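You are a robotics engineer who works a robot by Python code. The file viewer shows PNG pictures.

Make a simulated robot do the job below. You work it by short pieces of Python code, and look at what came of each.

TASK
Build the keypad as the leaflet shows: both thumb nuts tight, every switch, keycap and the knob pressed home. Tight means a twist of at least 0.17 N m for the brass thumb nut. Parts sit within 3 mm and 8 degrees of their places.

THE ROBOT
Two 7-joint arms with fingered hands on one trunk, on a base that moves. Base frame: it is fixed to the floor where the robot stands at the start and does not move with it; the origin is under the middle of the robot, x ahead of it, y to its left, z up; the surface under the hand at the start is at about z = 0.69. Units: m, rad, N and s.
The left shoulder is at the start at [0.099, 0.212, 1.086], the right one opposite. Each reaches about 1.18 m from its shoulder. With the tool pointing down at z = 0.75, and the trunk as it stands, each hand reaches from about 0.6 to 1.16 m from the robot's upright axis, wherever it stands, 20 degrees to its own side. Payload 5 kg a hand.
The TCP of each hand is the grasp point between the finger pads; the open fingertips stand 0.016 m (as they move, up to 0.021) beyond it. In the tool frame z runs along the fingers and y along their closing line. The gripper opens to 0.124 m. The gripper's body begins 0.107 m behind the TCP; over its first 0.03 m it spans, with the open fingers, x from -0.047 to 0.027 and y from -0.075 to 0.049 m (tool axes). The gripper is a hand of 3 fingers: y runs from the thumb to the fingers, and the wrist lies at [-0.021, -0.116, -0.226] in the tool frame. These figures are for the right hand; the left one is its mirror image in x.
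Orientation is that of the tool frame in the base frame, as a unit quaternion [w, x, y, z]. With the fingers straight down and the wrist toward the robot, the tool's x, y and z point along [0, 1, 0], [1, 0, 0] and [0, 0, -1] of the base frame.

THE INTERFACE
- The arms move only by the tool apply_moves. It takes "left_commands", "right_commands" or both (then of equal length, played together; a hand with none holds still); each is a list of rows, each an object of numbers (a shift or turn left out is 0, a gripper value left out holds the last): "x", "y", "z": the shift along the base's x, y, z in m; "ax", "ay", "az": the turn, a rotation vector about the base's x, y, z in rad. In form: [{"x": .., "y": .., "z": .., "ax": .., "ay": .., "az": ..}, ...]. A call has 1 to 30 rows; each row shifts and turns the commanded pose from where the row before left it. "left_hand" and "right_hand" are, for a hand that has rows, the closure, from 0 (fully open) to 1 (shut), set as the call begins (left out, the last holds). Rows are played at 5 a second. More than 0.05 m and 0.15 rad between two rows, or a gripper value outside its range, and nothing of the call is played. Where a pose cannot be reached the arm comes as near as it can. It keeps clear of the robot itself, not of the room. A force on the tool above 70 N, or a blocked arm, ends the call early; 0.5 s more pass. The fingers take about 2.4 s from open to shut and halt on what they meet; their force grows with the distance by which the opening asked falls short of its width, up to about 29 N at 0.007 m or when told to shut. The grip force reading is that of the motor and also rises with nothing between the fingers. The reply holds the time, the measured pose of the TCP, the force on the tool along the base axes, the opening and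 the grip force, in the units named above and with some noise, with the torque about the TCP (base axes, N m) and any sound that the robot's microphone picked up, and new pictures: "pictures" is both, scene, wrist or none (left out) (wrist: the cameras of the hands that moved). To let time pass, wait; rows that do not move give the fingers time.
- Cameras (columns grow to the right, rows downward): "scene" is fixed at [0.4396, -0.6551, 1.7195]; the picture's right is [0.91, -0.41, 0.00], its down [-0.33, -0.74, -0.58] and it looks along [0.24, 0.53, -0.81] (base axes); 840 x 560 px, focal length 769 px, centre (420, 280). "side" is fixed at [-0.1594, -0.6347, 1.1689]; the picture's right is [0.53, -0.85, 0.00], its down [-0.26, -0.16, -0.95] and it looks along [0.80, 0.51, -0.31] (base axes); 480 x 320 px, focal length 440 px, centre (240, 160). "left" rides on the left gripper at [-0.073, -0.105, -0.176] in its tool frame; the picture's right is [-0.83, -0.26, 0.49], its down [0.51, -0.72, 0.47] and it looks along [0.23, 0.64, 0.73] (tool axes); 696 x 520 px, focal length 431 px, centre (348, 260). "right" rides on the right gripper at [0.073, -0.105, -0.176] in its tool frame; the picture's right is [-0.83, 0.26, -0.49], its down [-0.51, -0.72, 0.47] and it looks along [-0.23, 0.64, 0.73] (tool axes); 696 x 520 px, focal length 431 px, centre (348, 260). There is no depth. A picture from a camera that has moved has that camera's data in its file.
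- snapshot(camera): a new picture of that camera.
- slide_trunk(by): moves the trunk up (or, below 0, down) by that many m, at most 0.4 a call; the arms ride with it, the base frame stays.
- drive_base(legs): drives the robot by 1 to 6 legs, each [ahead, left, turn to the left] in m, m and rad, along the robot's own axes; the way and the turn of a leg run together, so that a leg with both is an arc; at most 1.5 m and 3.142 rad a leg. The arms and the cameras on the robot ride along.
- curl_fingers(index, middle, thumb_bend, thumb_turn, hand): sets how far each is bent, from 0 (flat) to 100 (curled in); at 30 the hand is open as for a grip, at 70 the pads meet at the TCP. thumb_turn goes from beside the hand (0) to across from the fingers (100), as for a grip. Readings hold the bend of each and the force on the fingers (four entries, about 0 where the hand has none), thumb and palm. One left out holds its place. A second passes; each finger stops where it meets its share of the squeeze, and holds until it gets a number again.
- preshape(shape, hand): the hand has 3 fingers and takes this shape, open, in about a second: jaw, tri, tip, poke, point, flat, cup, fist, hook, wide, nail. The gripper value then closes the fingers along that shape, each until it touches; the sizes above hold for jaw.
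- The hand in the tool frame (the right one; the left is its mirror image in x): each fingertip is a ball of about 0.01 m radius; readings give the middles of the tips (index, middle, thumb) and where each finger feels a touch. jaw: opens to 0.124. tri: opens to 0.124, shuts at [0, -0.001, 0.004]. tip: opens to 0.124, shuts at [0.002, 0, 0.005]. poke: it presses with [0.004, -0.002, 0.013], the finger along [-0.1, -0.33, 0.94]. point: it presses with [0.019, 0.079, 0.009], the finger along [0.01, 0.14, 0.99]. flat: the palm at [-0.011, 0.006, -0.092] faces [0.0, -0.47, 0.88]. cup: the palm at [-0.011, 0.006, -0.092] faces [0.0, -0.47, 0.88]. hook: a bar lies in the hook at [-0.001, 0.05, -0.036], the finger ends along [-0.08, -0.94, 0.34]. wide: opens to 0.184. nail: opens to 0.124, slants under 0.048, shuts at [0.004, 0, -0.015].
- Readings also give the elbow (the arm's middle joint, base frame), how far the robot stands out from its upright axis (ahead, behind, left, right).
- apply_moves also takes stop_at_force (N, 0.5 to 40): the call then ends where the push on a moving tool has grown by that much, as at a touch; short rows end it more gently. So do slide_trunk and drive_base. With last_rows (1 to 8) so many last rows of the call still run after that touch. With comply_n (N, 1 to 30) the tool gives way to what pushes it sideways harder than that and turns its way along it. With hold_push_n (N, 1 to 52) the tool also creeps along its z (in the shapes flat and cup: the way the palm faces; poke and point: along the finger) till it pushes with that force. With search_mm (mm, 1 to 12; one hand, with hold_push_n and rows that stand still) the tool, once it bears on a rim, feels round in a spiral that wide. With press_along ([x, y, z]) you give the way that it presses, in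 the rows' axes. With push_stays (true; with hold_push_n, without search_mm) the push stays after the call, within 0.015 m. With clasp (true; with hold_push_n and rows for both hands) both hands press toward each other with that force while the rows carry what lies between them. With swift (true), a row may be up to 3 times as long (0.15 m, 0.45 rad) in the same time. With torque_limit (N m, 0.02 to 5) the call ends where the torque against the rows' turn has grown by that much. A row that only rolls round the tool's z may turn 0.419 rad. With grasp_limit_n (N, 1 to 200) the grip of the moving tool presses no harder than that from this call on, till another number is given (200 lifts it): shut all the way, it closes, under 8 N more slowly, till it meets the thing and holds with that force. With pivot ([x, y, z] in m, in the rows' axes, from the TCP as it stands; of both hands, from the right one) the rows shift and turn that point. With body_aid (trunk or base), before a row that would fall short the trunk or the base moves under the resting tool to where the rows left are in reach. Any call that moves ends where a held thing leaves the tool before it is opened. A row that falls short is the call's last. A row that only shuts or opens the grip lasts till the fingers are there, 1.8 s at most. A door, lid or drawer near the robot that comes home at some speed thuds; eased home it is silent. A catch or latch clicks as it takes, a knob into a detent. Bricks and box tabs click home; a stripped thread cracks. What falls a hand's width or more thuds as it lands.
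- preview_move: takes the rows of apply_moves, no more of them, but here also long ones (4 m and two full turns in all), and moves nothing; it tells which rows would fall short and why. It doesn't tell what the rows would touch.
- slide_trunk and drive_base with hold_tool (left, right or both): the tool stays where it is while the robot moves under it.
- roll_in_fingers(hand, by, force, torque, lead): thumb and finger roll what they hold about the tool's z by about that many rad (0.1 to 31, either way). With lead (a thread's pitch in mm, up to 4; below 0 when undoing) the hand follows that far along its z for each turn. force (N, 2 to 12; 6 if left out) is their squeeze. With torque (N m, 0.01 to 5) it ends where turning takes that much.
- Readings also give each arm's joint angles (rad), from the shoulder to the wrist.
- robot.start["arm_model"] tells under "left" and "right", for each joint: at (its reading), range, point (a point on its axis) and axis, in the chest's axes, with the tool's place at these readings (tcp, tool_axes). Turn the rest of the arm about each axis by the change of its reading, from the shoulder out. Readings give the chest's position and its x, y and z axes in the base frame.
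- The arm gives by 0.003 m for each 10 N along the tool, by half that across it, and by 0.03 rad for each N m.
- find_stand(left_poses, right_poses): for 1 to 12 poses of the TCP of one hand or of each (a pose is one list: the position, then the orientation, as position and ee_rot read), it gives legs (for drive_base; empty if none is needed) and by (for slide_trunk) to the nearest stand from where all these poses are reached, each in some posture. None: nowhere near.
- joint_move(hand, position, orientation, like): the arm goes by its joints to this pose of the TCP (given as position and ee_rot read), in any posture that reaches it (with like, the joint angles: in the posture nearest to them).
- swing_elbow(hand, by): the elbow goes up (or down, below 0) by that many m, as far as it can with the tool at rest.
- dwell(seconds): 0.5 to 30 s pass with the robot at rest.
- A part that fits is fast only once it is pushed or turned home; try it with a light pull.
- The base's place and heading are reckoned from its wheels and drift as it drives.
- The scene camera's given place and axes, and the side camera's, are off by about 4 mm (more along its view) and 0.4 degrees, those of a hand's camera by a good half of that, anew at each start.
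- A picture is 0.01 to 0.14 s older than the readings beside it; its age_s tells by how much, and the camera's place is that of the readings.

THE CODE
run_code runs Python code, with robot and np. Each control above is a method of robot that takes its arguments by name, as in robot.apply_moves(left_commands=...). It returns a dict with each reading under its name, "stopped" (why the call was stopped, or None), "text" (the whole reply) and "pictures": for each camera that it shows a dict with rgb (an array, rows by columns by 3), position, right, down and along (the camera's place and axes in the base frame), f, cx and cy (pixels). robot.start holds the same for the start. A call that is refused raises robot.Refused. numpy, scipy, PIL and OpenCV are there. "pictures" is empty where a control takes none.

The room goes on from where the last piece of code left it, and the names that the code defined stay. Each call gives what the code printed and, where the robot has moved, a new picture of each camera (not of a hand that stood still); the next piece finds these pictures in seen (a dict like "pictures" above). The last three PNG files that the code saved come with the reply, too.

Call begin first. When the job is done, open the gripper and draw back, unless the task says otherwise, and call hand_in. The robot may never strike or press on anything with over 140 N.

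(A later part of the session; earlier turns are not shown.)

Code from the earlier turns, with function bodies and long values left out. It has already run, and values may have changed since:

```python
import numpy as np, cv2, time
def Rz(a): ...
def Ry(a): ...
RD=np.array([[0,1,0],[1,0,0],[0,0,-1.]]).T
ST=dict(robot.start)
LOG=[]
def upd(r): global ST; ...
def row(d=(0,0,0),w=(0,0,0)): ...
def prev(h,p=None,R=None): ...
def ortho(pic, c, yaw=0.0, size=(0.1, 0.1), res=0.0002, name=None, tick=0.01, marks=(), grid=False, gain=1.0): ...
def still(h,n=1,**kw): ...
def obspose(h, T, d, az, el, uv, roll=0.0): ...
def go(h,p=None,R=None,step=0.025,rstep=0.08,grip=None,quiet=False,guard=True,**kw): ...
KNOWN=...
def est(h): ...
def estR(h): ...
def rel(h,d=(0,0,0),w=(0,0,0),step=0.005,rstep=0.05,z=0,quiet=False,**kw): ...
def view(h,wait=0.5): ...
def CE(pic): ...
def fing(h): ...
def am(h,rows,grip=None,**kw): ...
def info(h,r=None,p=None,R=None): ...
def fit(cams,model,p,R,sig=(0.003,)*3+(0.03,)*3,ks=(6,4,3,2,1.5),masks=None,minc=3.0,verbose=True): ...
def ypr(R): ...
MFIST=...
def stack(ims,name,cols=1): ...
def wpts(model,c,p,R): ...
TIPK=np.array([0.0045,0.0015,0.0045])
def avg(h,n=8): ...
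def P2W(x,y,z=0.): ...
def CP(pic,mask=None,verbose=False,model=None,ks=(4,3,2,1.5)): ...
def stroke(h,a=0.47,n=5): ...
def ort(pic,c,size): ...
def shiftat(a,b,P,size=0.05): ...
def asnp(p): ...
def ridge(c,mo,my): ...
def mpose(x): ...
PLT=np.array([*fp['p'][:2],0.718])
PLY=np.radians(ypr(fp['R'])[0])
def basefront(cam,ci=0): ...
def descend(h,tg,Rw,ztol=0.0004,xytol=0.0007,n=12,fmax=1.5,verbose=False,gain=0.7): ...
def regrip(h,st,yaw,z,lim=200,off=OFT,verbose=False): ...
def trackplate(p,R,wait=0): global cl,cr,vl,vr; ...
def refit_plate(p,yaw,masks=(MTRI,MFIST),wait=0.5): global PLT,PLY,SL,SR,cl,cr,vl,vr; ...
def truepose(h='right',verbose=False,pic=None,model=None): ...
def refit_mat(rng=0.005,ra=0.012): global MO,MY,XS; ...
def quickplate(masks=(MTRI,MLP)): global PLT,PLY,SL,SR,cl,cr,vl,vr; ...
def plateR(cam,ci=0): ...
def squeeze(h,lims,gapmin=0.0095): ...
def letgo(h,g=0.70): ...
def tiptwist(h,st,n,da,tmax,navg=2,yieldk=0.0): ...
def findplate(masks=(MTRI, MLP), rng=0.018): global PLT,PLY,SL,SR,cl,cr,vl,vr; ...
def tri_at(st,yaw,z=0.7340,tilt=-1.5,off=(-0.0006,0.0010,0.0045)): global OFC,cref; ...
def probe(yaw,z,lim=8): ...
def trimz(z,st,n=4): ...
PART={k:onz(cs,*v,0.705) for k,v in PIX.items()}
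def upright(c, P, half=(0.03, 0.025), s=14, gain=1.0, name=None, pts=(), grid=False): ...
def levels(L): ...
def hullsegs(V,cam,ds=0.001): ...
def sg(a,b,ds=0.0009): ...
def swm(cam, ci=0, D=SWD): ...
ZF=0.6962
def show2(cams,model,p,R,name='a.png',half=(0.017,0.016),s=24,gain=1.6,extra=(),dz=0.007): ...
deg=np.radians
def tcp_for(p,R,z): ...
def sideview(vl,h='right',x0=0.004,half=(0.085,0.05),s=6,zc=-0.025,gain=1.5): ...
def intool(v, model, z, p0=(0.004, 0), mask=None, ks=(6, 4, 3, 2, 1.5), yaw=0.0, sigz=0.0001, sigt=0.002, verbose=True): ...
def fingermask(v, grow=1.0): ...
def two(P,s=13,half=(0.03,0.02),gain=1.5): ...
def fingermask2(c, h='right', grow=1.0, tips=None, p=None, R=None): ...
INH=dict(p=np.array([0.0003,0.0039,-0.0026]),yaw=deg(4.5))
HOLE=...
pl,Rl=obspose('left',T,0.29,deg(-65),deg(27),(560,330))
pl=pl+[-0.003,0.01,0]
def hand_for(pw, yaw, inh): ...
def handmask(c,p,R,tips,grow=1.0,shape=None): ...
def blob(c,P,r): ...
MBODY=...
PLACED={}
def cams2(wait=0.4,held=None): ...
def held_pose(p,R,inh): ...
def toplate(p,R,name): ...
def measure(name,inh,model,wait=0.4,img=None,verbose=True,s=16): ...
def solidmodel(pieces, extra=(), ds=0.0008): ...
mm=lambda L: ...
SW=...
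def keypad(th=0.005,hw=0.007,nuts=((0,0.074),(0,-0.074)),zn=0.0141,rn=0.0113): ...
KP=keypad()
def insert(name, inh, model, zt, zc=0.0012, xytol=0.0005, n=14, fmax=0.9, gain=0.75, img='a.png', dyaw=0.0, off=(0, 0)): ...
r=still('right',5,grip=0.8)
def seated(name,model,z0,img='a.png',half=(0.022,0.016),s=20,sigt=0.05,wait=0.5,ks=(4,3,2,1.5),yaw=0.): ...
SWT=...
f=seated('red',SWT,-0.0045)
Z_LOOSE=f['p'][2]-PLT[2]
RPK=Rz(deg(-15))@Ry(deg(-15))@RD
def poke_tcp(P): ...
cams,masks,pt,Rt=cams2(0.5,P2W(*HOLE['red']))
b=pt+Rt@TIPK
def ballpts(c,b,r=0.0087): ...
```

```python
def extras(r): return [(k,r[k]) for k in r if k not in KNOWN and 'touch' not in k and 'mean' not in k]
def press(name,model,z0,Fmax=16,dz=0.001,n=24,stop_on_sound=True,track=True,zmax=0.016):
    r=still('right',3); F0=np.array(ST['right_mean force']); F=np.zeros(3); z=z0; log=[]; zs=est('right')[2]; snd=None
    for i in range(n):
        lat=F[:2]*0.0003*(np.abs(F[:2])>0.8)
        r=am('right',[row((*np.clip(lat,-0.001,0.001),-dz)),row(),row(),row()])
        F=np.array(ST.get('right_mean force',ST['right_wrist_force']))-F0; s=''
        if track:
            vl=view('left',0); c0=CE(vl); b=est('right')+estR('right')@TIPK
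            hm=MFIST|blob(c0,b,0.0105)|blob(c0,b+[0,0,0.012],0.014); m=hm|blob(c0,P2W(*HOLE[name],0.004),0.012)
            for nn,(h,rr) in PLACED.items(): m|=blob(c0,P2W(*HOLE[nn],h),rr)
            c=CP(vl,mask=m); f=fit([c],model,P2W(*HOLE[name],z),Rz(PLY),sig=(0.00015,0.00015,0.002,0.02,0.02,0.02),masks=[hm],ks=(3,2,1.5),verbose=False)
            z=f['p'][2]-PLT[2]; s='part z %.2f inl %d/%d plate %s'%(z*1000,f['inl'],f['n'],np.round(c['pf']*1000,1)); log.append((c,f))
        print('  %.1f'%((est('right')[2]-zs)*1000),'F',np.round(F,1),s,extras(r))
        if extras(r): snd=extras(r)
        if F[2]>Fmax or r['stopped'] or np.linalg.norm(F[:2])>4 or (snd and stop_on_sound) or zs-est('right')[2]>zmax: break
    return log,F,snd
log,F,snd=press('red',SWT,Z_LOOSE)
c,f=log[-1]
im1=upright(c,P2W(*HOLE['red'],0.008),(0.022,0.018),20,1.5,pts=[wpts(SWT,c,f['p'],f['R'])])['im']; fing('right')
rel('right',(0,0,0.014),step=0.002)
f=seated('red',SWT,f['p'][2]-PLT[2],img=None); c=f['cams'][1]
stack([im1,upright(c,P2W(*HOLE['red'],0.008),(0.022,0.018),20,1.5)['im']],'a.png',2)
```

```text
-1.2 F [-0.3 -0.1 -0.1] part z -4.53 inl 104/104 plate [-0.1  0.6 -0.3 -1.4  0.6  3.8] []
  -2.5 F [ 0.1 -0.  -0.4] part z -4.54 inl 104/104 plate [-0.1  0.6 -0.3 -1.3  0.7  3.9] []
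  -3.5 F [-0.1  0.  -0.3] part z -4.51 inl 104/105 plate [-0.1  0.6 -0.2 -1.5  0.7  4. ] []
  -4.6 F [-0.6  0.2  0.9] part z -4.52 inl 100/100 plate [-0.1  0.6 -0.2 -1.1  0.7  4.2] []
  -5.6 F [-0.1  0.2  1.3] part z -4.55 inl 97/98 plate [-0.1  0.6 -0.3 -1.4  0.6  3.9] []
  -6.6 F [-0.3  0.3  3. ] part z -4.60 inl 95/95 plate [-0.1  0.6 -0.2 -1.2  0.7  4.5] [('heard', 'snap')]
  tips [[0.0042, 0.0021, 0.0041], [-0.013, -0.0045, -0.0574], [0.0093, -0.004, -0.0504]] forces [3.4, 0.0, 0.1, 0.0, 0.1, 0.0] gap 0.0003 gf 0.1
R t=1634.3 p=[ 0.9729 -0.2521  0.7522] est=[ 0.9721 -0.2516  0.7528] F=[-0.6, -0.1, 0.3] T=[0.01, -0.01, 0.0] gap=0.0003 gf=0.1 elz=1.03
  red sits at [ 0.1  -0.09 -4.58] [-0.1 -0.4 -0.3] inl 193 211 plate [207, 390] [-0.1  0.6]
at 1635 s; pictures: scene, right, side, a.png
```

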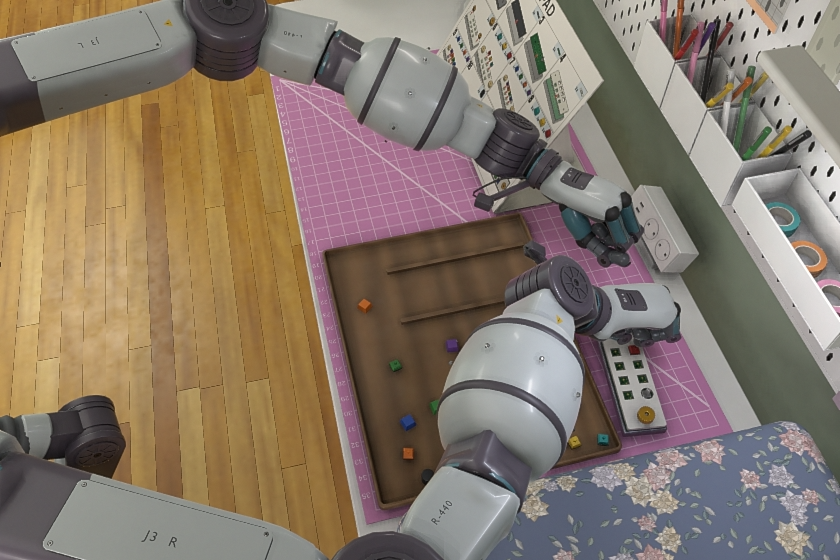

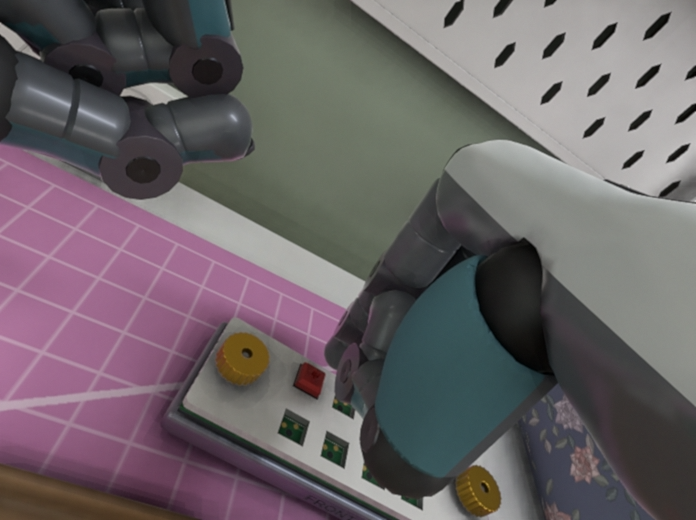

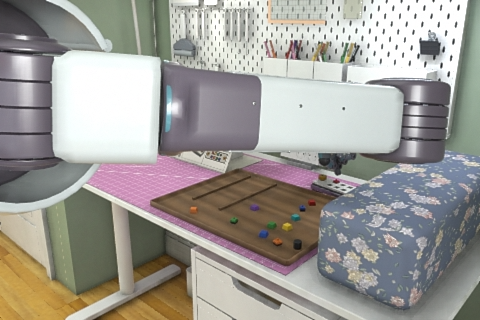

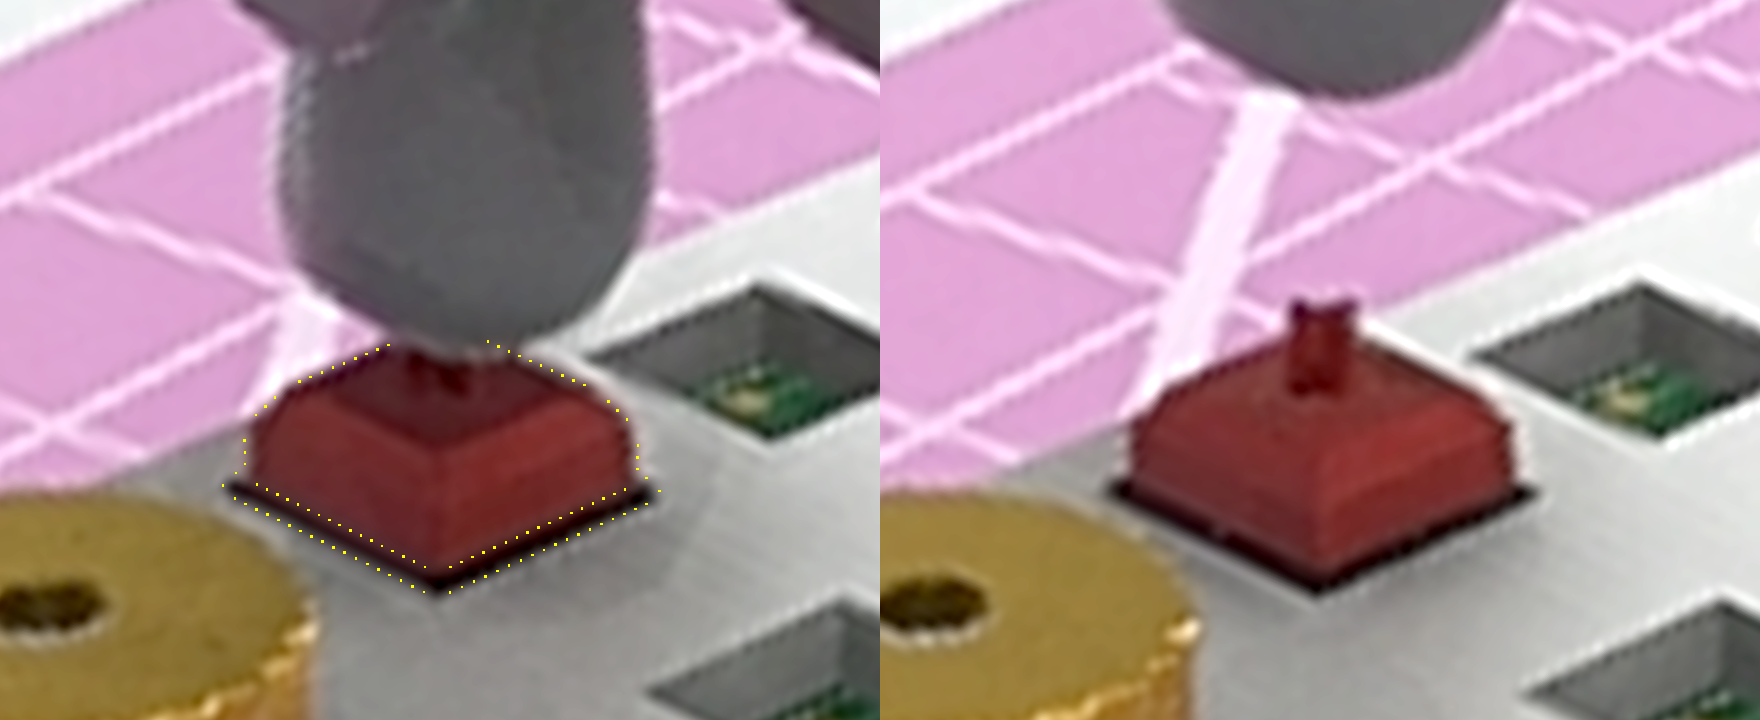

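```python
def sounds(since=0):
    out=[]
    for r in LOG[since:]:
        t=r['text'] if isinstance(r,dict) else str(r)
        for l in t.split('\n'):
            if l.startswith('heard'): out.append((t.split('\n')[0],l))
    return out
print(sounds())
rel('right',(0,0,-0.010),step=0.003,quiet=True)
log,F,snd=press('red',SWT,-0.0046,Fmax=10,stop_on_sound=False); fing('right')
rel('right',(0,0,0.02),step=0.002)
f=seated('red',SWT,-0.0046,img=None); print(sounds())
```

```text
[('time_s: 1632.4', 'heard: snap')]
  -1.0 F [-0.3 -0.   0.3] part z -4.54 inl 102/103 plate [-0.1  0.6 -0.3 -1.2  0.6  4.1] []
  -1.9 F [-0.2 -0.2  0.9] part z -4.52 inl 102/102 plate [-0.1  0.5 -0.3 -1.4  0.6  4.1] []
  -2.9 F [ 0.  -0.4  2.7] part z -4.63 inl 99/99 plate [-0.1  0.6 -0.3 -1.3  0.6  4.4] []
  -3.8 F [-0.2 -0.4  3.7] part z -4.61 inl 97/97 plate [-0.1  0.6 -0.2 -1.1  0.6  4.9] []
  -4.7 F [-0.2 -0.5  5.7] part z -4.64 inl 93/94 plate [-0.1  0.6 -0.2 -1.1  0.8  4.7] []
  -5.7 F [-0.1 -0.3  5.4] part z -4.62 inl 93/93 plate [-0.1  0.6 -0.2 -1.4  0.5  4.6] []
  -6.3 F [-0.9 -0.2  6.7] part z -4.58 inl 88/89 plate [-0.1  0.6 -0.3 -1.4  0.6  4.3] []
  (resync right [-0.   1.2  4.5] [ 0.002 -0.003  0.001] )
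  -2.8 F [-0.6 -0.2  7.6] part z -4.56 inl 98/99 plate [-0.1  0.6 -0.3 -1.3  0.5  4.4] []
  -3.1 F [ 1.2 -0.7  8.5] part z -4.61 inl 94/99 plate [-0.1  0.6 -0.3 -1.4  0.6  4.3] []
  -3.9 F [ 6.5 -3.8 10.6] part z -4.67 inl 95/98 plate [-0.2  0.6 -0.2 -0.9  0.9  5.1] []
  tips [[0.0056, -0.0043, 0.0014], [-0.013, -0.0045, -0.0574], [0.0088, -0.004, -0.0495]] forces [18.7, 0.0, 0.1, 0.1, 0.0, 0.1] gap 0.0003 gf 0.0
  (resync right [-0.3  0.5 -5.8] [-0.002  0.003 -0.003] )
R t=1649.7 p=[ 0.9729 -0.2514  0.7529] est=[ 0.9729 -0.2514  0.7529] F=[-0.2, -0.2, -0.6] T=[-0.03, -0.01, 0.02] gap=0.0003 gf=0.1 elz=1.03 |heard: pop
  red sits at [ 0.05 -0.01 -4.74] [-0.4 -0.4 -0.6] inl 190 206 plate [214, 391] [-0.2  0.6]
[('time_s: 1632.4', 'heard: snap'), ('time_s: 1649.7', 'heard: pop')]
at 1650 s; pictures: scene, side
```

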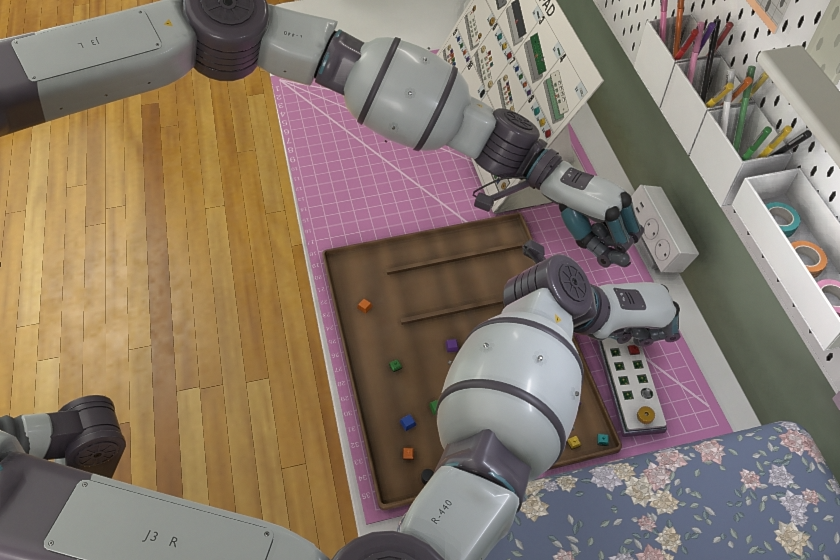

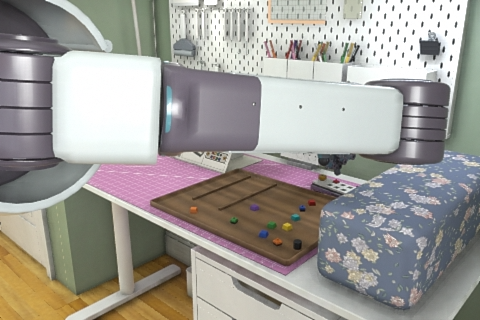

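```python
fing('right')
def aim(name,zball,off=(0,0),n=3,tol=0.0006):
    tg=P2W(HOLE[name][0]+off[0],HOLE[name][1]+off[1],zball)
    for i in range(n):
        cams,masks,pt,Rt=cams2(0.5,P2W(*HOLE[name])); b=pt+Rt@TIPK; e=tg-b
        print('  ball',toplate(b,Rz(PLY),name)[0],[c['inl'] for c in cams])
        if np.linalg.norm(e)>0.02: print('  far off'); return False
        if np.linalg.norm(e[:2])<tol and abs(e[2])<0.001: return True
        rel('right',e*[0.85,0.85,1],step=0.003,quiet=True,stop_at_force=2)
    return True
n0=len(LOG)
aim('red',0.021,off=(0.001,0))
log,F,snd=press('red',SWT,-0.0046,Fmax=5.0); fing('right')
rel('right',(0,0,0.02),step=0.002)
f=seated('red',SWT,-0.0046); print(sounds(n0))
```

```text
tips [[0.0054, 0.0017, 0.0038], [-0.013, -0.0045, -0.0574], [0.0088, -0.004, -0.0495]] forces [0.1, 0.1, 0.0, 0.0, 0.1, 0.0] gap 0.0003 gf 0.0
  ball [ 1.89 -0.52 29.76] [213, 394]
  ball [ 1.34 -0.17 20.27] [196, 385]
  -1.3 F [-0.2  0.4 -0.5] part z -4.70 inl 104/104 plate [-0.1  0.6 -0.3 -1.1  0.7  5.2] []
  -2.5 F [-0.4  0.3  0.3] part z -4.72 inl 100/101 plate [-0.1  0.6 -0.3 -1.5  0.7  4.8] []
  -3.4 F [0.4 0.5 1. ] part z -4.74 inl 99/99 plate [-0.1  0.6 -0.3 -1.5  0.6  4.8] []
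  -4.4 F [0.3 0.6 1.7] part z -4.81 inl 97/97 plate [-0.1  0.6 -0.3 -1.6  0.8  4.7] []
  -5.4 F [0.7 0.6 1.8] part z -4.78 inl 91/92 plate [-0.1  0.6 -0.3 -1.4  0.6  5. ] []
  -6.0 F [1.  0.3 3.8] part z -4.65 inl 91/91 plate [-0.2  0.7 -0.2 -1.3  0.5  5.3] [('heard', 'snap')]
  tips [[0.0033, 0.0018, 0.0043], [-0.013, -0.0045, -0.0574], [0.0092, -0.0051, -0.0503]] forces [3.7, 0.0, 0.0, 0.0, 0.1, 0.0] gap 0.0003 gf 0.1
R t=1661.0 p=[ 0.9709 -0.2505  0.7591] est=[ 0.9718 -0.2505  0.7579] F=[0.4, -0.1, 0.0] T=[0.0, 0.03, 0.02] gap=0.0003 gf=0.0 elz=1.03
  red sits at [ 0.05  0.08 -4.53] [ 0.5 -0.4  0.3] inl 198 220 plate [218, 392] [-0.2  0.6]
[('time_s: 1658.5', 'heard: snap')]
at 1661 s; pictures: scene, right, side, a.png
```

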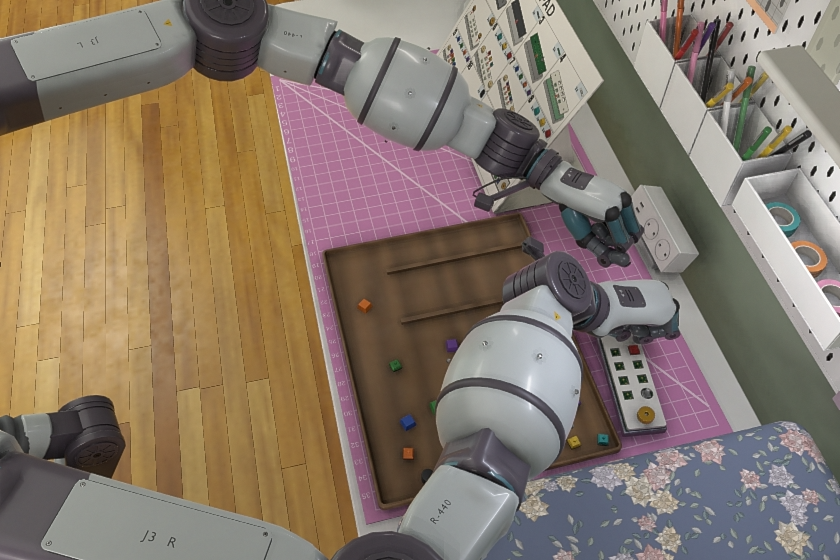

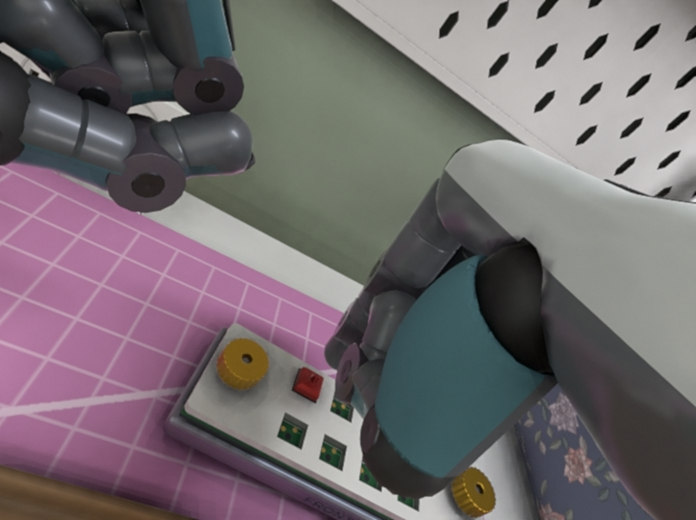

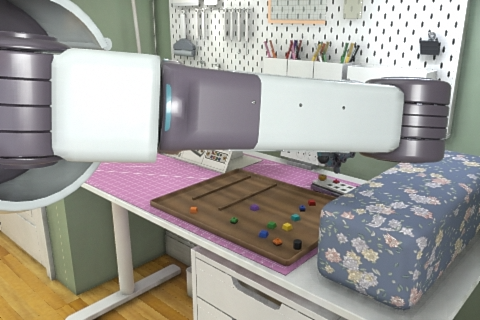

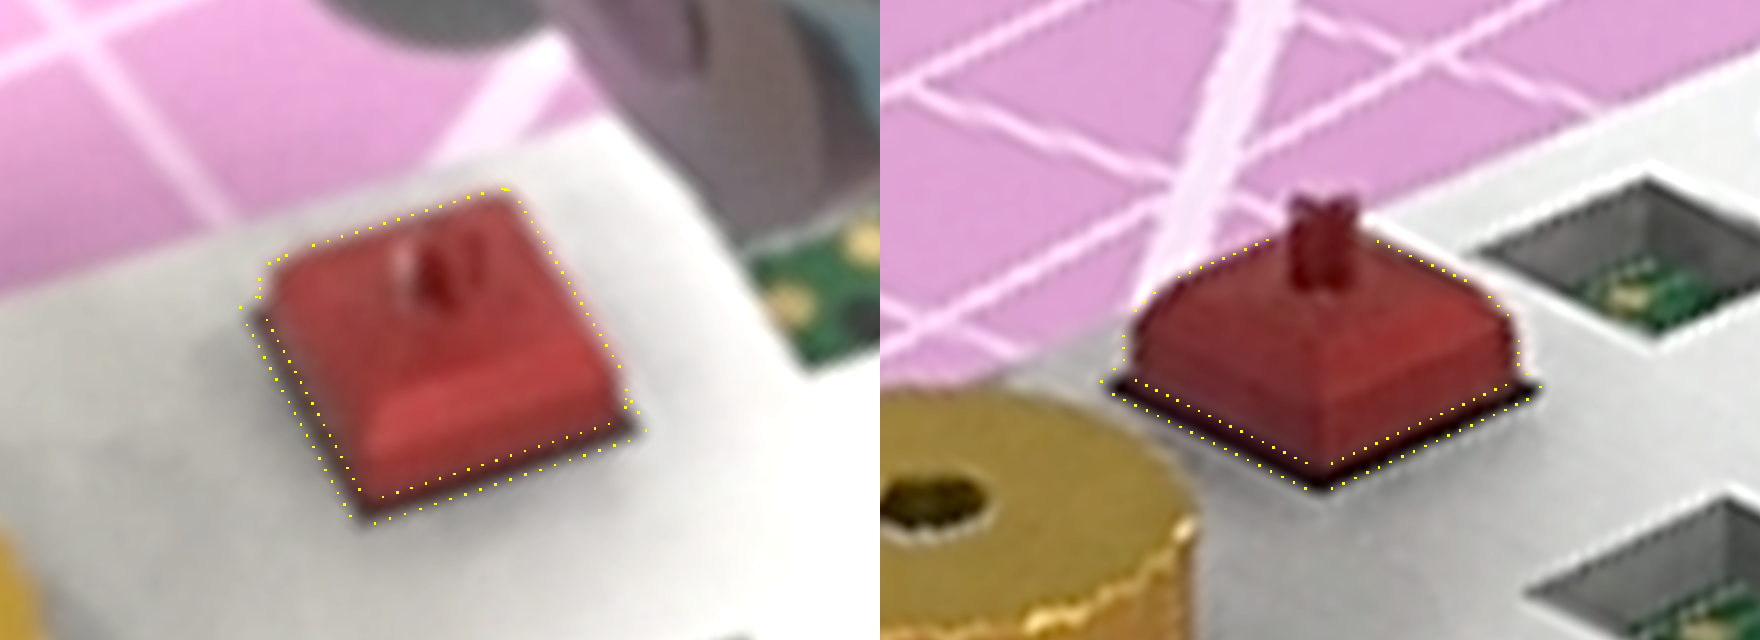

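```python
rel('right',(0,0,0.02),step=0.01,quiet=True)
R0=Rz(0)@RD
go('right',(0.85,-0.335,0.775),R0,step=0.02,quiet=True)
upd(robot.preshape(shape='nail',hand='right')); still('right',8,grip=0.83)
go('right',(0.845,-0.345,0.765),R0,step=0.02)
vr=view('right'); cr=CE(vr)
ortho(cr,(0.835,-0.30,0.705),size=(0.2,0.16),res=0.0002,name='a.png',gain=1.6,marks=[PART[k] for k in ('sw_yellow','sw_teal','sw_purple','cap_red','sw_blue')]);
```

```text
R t=1670.1 p=[ 0.8429 -0.346   0.7648] est=[ 0.8444 -0.3453  0.7649] F=[0.2, -0.1, 0.7] T=[0.0, 0.01, 0.01] gap=0.0223 gf=0.2 elz=1.06 eR=[-0.003, -0.003, 0.004]
at 1671 s; pictures: scene, right, side, a.png
```

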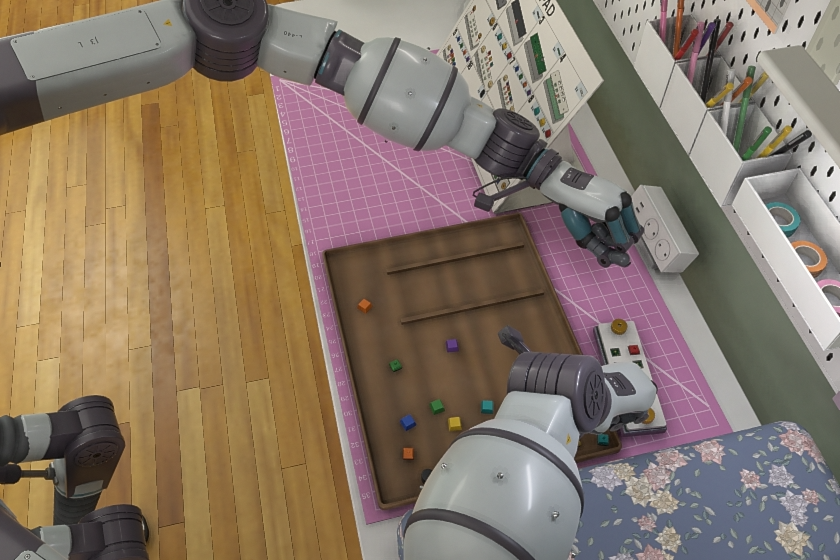

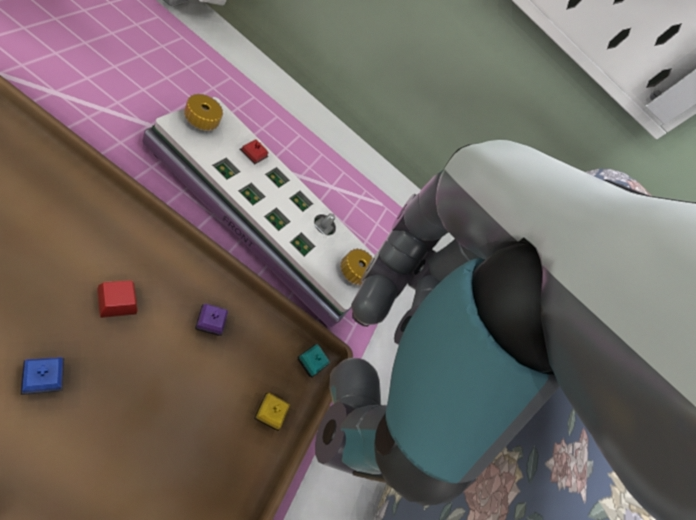

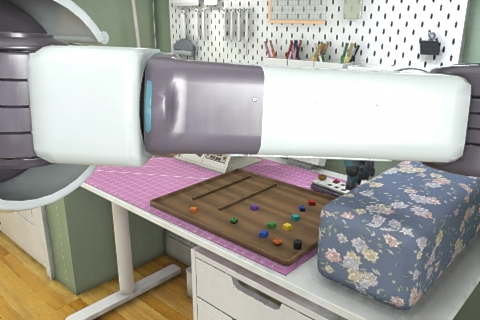

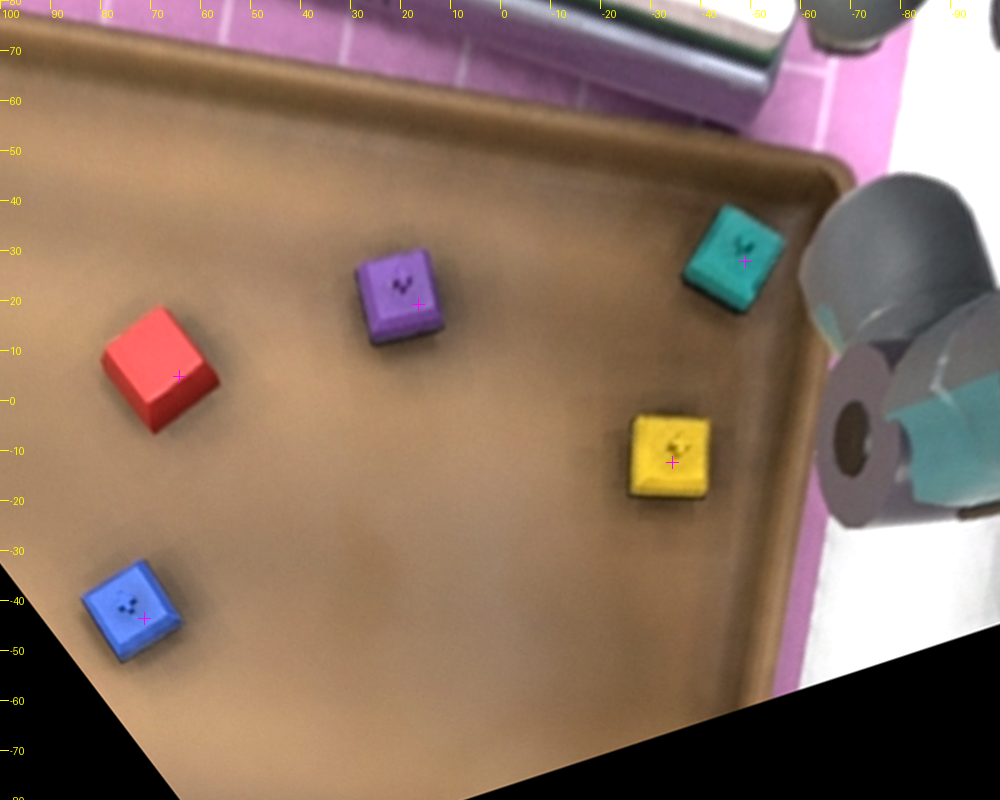

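```python
OBSP=(pl.copy(),Rl.copy())
def findpart(cr,model,xy,yaws=np.arange(-45,45,10),z=ZF,mask=None,verbose=True):
    best=None
    for a in yaws:
        f=fit([cr],model,np.array([xy[0],xy[1],z]),Rz(deg(a)),sig=(0.004,0.004,0.0001,0.002,0.002,0.15),masks=[mask],verbose=False)
        if best is None or f['inl']>best['inl']: best=f
    if verbose: print('  part',best['p'],'yaw %.1f'%ypr(best['R'])[0],'inl',best['inl'],best['n'])
    return best
PF={}
for k,xy,ya in (('sw_yellow',(0.8235,-0.334),-1),('sw_teal',(0.863,-0.3465),-33),('sw_purple',(0.855,-0.280),12),('sw_blue',(0.793,-0.226),33)):
    PF[k]=findpart(cr,SW,xy,[ya-5,ya,ya+5])
T=PF['sw_yellow']['p']+[0,0,0.01]
po,Ro=obspose('left',T,0.31,deg(-82),deg(22),(560,330)); prev('left',po,Ro)
```

```text
part [ 0.8244 -0.3343  0.6962] yaw -3.4 inl 88 131
  part [ 0.864  -0.3471  0.6962] yaw -30.8 inl 82 133
  part [ 0.8563 -0.2799  0.6962] yaw 12.8 inl 87 130
  part [ 0.7931 -0.2262  0.6962] yaw 32.1 inl 82 130
yaw,pitch [-76.8665 -47.2921] cam [ 0.7844 -0.0497  0.8223] tcp [ 0.901  -0.2284  0.7808] wrist [0.8659 0.0147 0.8489]
every row is in reach
left fingertips at the last pose, as now bent (base frame): [[0.882, -0.174, 0.822], [0.902, -0.168, 0.822], [0.876, -0.23, 0.811]]
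at 1671 s; pictures: scene, side
```

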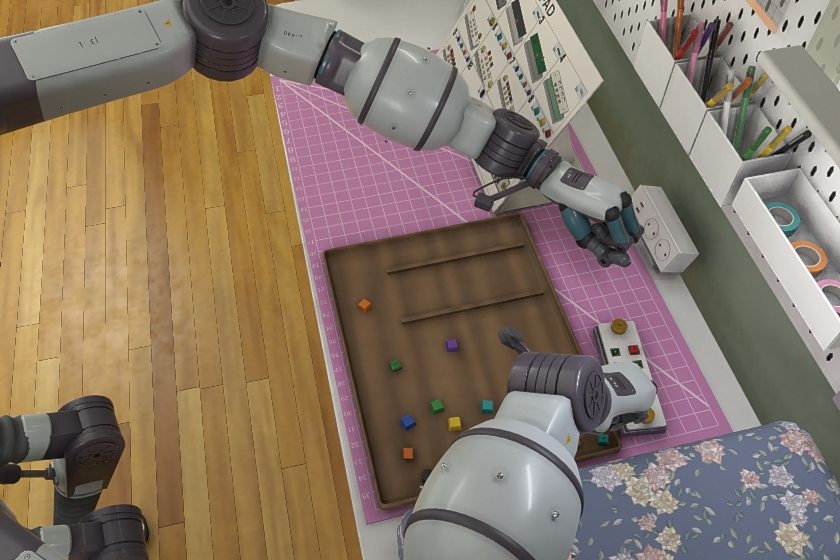

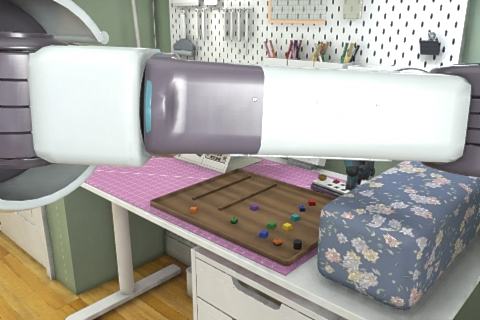

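```python
go('left',po,Ro,step=0.015,stop_at_force=3)
def approach(f0,model,zt,dyaw=0.,grip=None,pc=(0.0003,0.0039),zh=0.016,n=2,ks=(6,4,3,2,1.5)):
    # hand over the part (hand yaw = part yaw + dyaw), centre by the right camera, go down to TCP height zt
    ya=deg(ypr(f0['R'])[0]); Rh=Rz(ya+dyaw); p=f0['p']-Rh@np.array([*pc,0]); p[2]=zt+zh
    if est('right')[2]>p[2]+0.012: go('right',p+[0,0,0.012],Rh@RD,step=0.015,rstep=0.06,quiet=True,grip=grip)
    go('right',p,Rh@RD,step=0.005,quiet=True,stop_at_force=2.5,grip=grip)
    for zz in (zt+0.006,zt)[-n:]:
        vr=view('right'); cr=CE(vr); mk=handmask(cr,est('right'),estR('right'),vr['tips'])|MBODY
        f=fit([cr],model,f0['p'],f0['R'],sig=(0.003,0.003,0.0001,0.002,0.002,0.04),masks=[mk],verbose=False,ks=ks)
        Q=estR('right')@RD.T; print('  in hand',np.round(Q.T@(f['p']-est('right'))*1000,1),'yaw %.1f'%(ypr(Q.T@f['R'])[0]),'inl',f['inl'],f['n'])
        if f['inl']>0.45*f['n'] and f['n']>25: f0=f
        ya=deg(ypr(f0['R'])[0]); Rh=Rz(ya+dyaw); p=f0['p']-Rh@np.array([*pc,0]); p[2]=zz
        r=go('right',p,Rh@RD,step=0.003,quiet=True,stop_at_force=2)
        if r['stopped']: break
    info('right'); return f0
f=approach(PF['sw_yellow'],swm,0.7048,dyaw=deg(-4),grip=0.88)
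P=f['p']+[0,0,0.012]
i1,vr,vl=two(P,s=16,half=(0.028,0.02)); stack(i1,'a.png',2); fing('right')
```

```text
L t=1676.7 p=[ 0.9014 -0.2278  0.7782] est=[ 0.9013 -0.2279  0.7788] F=[-0.1, 0.9, 0.4] T=[-0.04, -0.02, -0.02] gap=0.0000 gf=0.1 elz=1.01 eR=[0.001, -0.003, -0.0]
  in hand [  0.3   3.7 -24.6] yaw 5.0 inl 44 61
  in hand [ -0.2   4.7 -14.6] yaw 5.0 inl 49 57
R t=1682.1 p=[ 0.8236 -0.3379  0.7041] est=[ 0.8231 -0.3375  0.7046] F=[-0.1, -0.2, 0.6] T=[0.0, 0.03, -0.01] gap=0.0152 gf=0.1 elz=1.04
  tips [[0.0054, 0.017, -0.0149], [-0.013, -0.0038, -0.0559], [0.0033, -0.0179, -0.015]] forces [0.0, 0.1, 0.0, 0.0, 0.0, 0.1] gap 0.0152 gf 0.1
at 1683 s; pictures: scene, right, left, side, a.png
```

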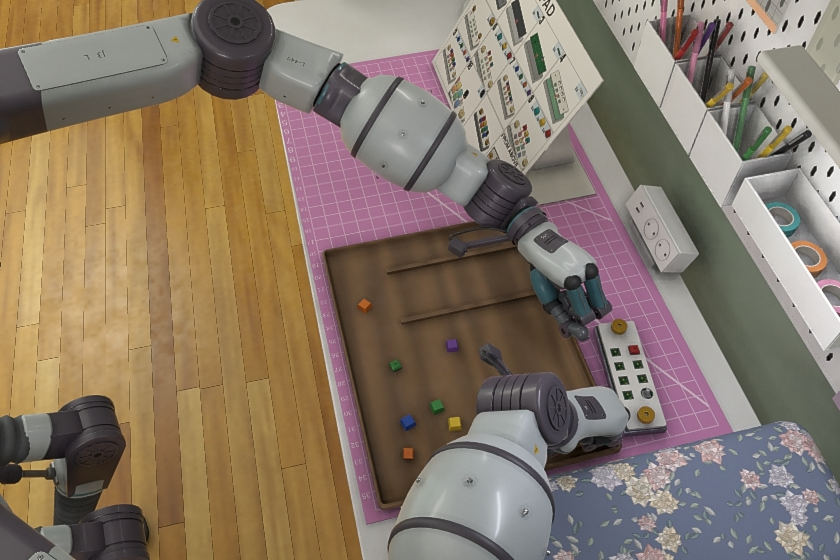

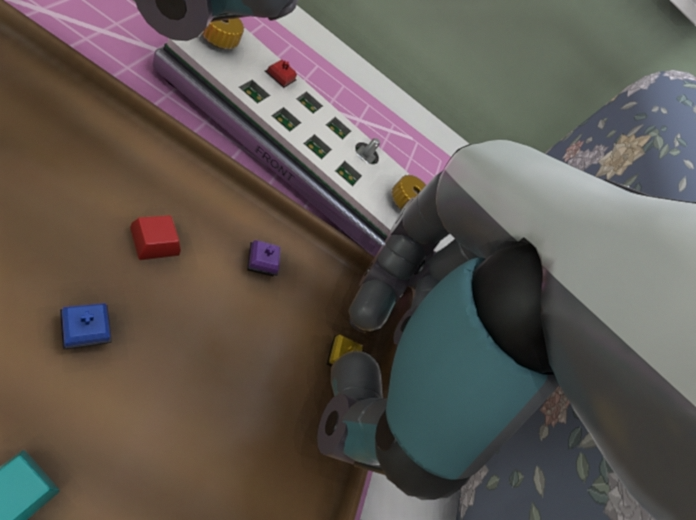

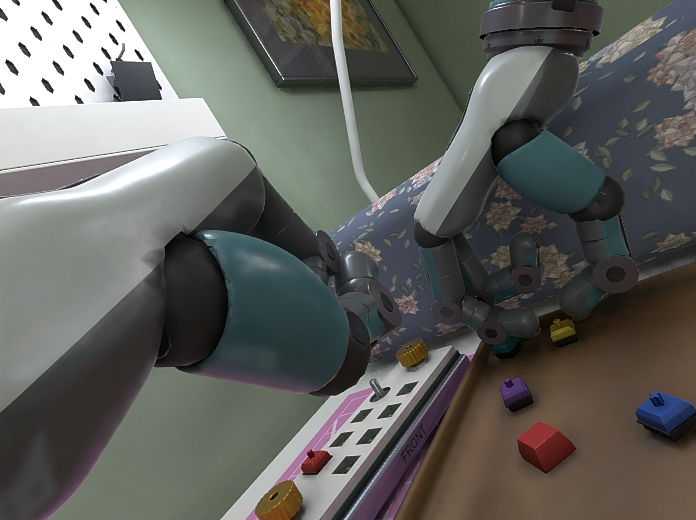

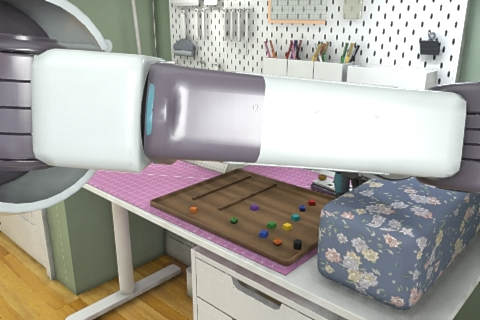

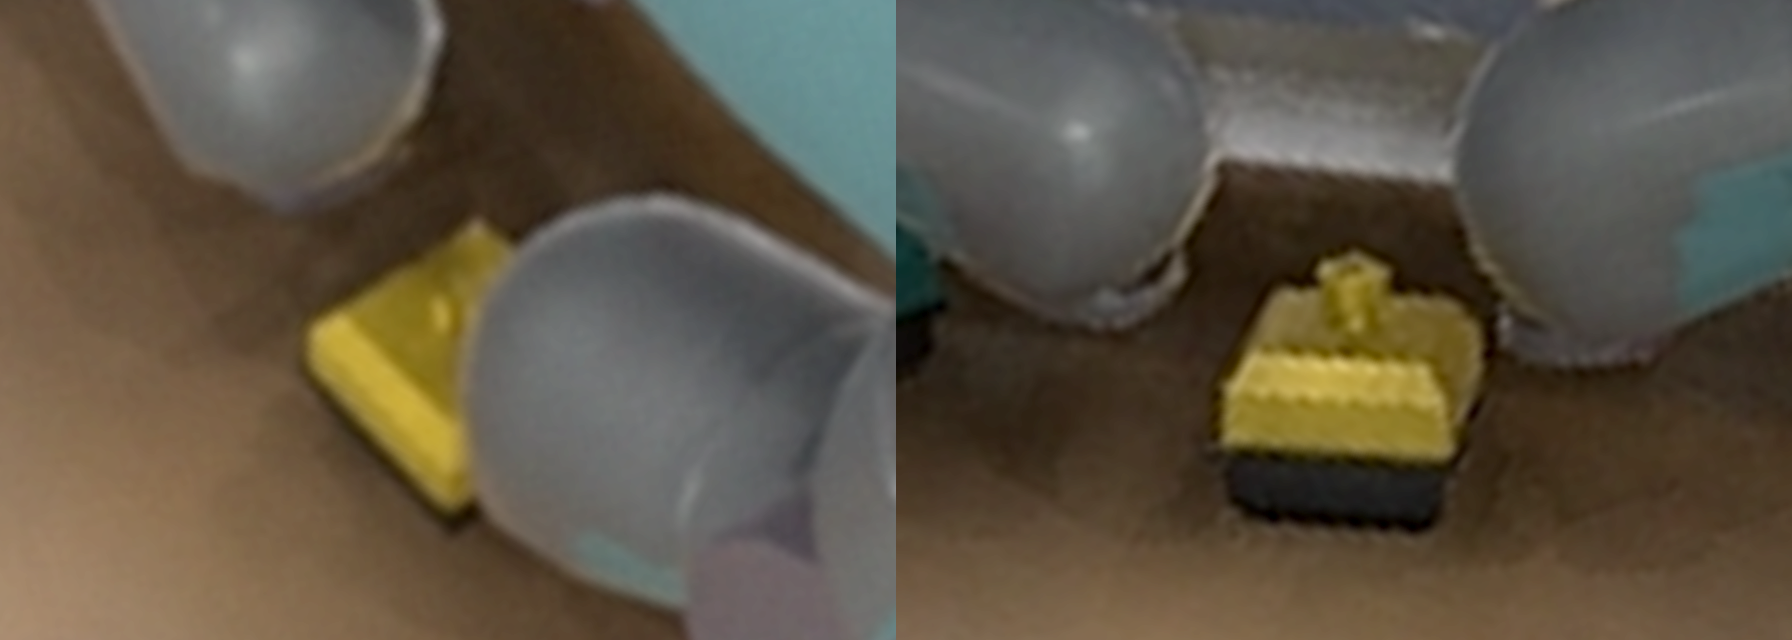

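```python
rel('right',(0,0,0.0008),quiet=True)
still('right',3,grip=0.95); fing('right')
i1,vr,vl=two(P,s=14,half=(0.028,0.018))
r=still('right',8,grip=1.0,grasp_limit_n=4); info('right',r); fing('right')
i2,vr,vl=two(P,s=14,half=(0.028,0.018))
stack(i1+i2,'a.png',2)
```

```text
tips [[0.0053, 0.0121, -0.0144], [-0.013, -0.0038, -0.0559], [0.0037, -0.0148, -0.0162]] forces [0.0, 0.1, 0.0, 0.0, 0.0, 0.0] gap 0.0063 gf 0.0
R t=1687.0 p=[ 0.8247 -0.3386  0.7061] est=[ 0.8236 -0.3379  0.7056] F=[0.3, 0.2, 0.0] T=[0.02, -0.02, -0.02] gap=0.0000 gf=4.3 elz=1.04 |left_mean force: [-0.05, -0.04, 0.0] |right_mean force: [-0.03, -0.11, 0.61]
  tips [[0.0059, 0.007, -0.0141], [-0.0118, -0.0041, -0.0669], [0.003, -0.0088, -0.017]] forces [0.1, 0.0, 0.0, 0.0, 0.1, 0.1] gap 0.0 gf 4.3
at 1688 s; pictures: scene, right, side, a.png
```

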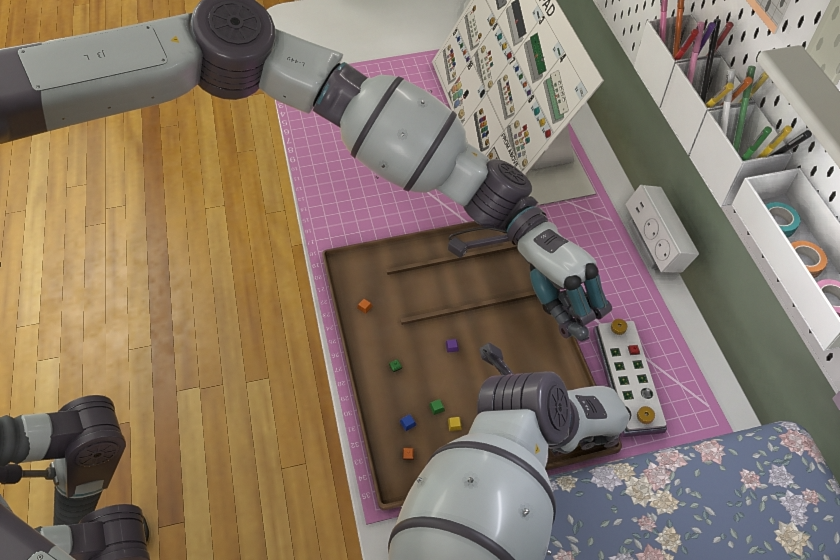

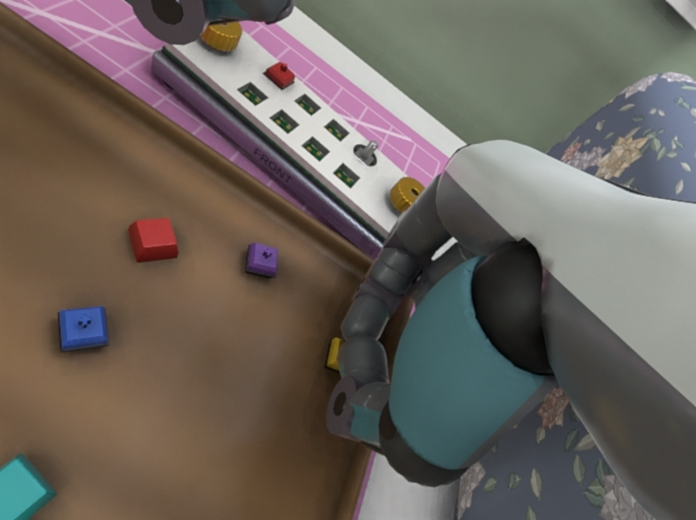

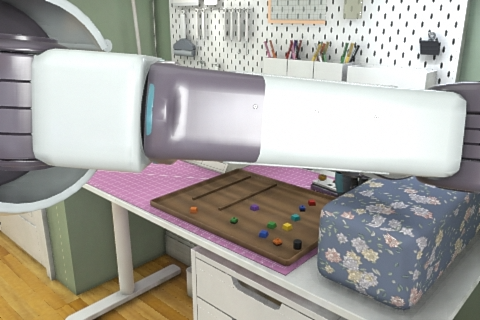

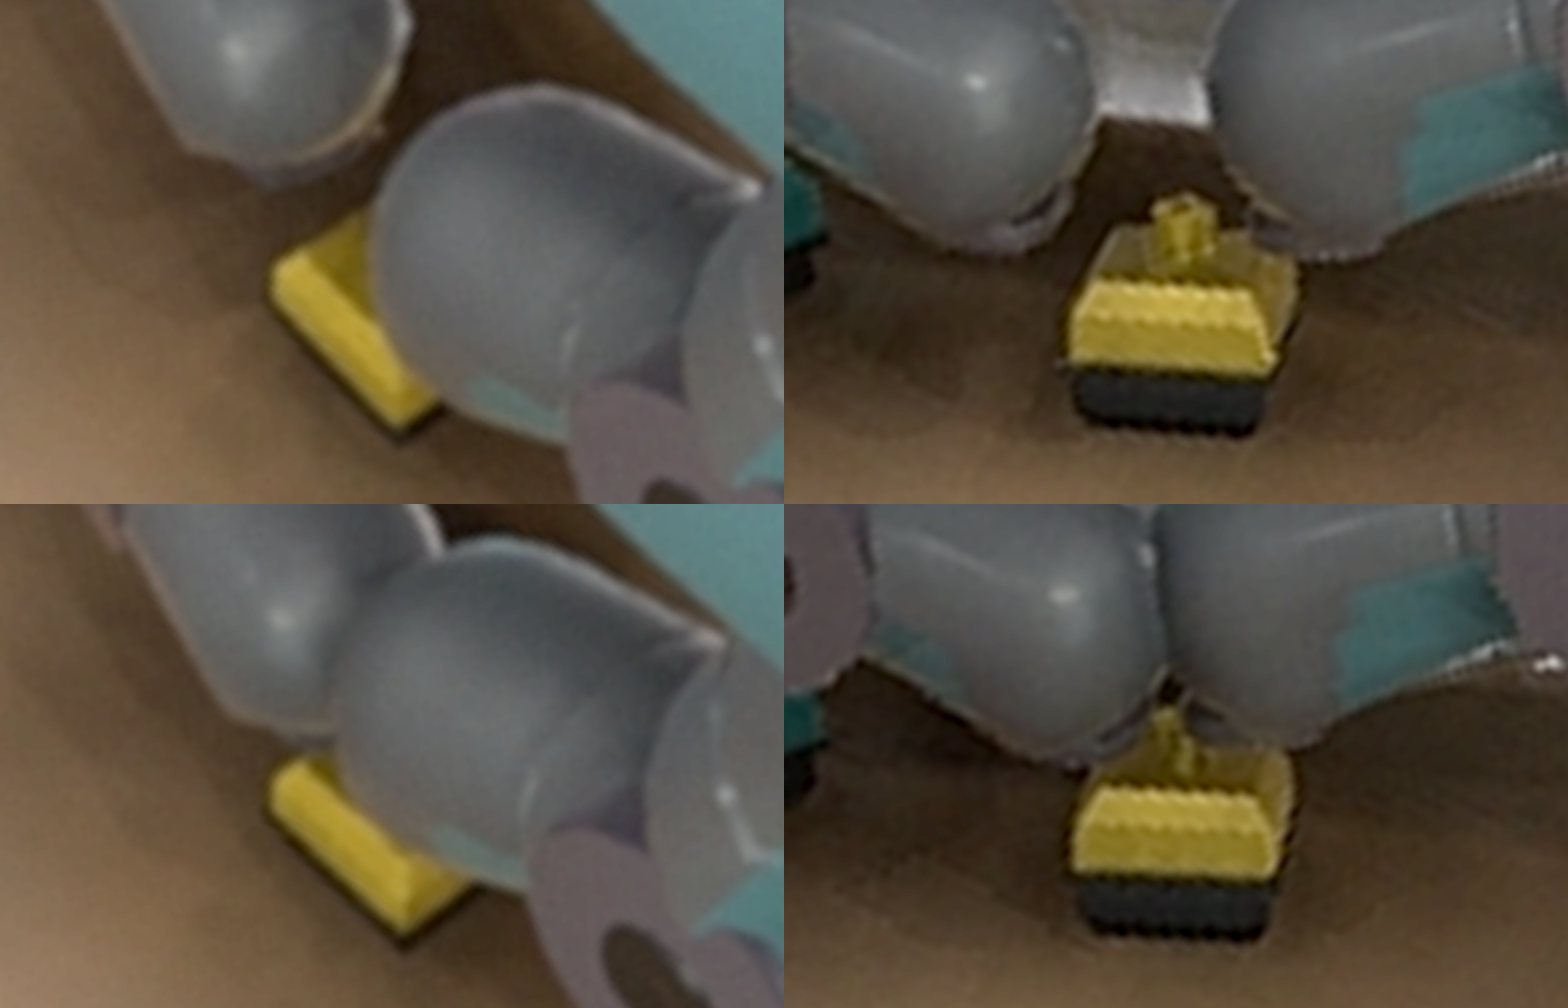

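```python
still('right',3,grip=0.9)
rel('right',(0,0,-0.002),step=0.001)
still('right',3,grip=0.95); fing('right')
i1,vr,vl=two(P,s=14,half=(0.028,0.018))
r=still('right',8,grip=1.0,grasp_limit_n=4); info('right',r); fing('right')
i2,vr,vl=two(P,s=14,half=(0.028,0.018))
stack(i1+i2,'a.png',2)
```

```text
R t=1689.6 p=[ 0.8236 -0.338   0.7064] est=[ 0.8236 -0.3379  0.7041] F=[-1.1, -0.5, 4.2] T=[-0.02, 0.02, 0.0] gap=0.0128 gf=0.0 elz=1.04 |right_touch: [None, None, [0.0032, -0.0096, -0.0067]]
  tips [[0.006, 0.0137, -0.014], [-0.0121, -0.0034, -0.0571], [0.0032, -0.0132, -0.0169]] forces [0.0, 0.1, 0.0, 0.0, 4.3, 0.1] gap 0.0053 gf 0.1
R t=1693.8 p=[ 0.8239 -0.3369  0.7045] est=[ 0.8238 -0.3377  0.7043] F=[1.1, -0.8, 2.9] T=[-0.04, -0.01, 0.0] gap=0.0000 gf=3.6 elz=1.04 |left_mean force: [-0.12, 0.02, -0.07] |right_mean force: [0.12, -0.01, 3.55]
  tips [[0.0061, 0.0071, -0.0137], [-0.0123, -0.0033, -0.0669], [0.0036, -0.0086, -0.0179]] forces [0.1, 0.0, 0.0, 0.1, 0.0, 0.0] gap 0.0 gf 3.6
at 1694 s; pictures: scene, side, a.png
```

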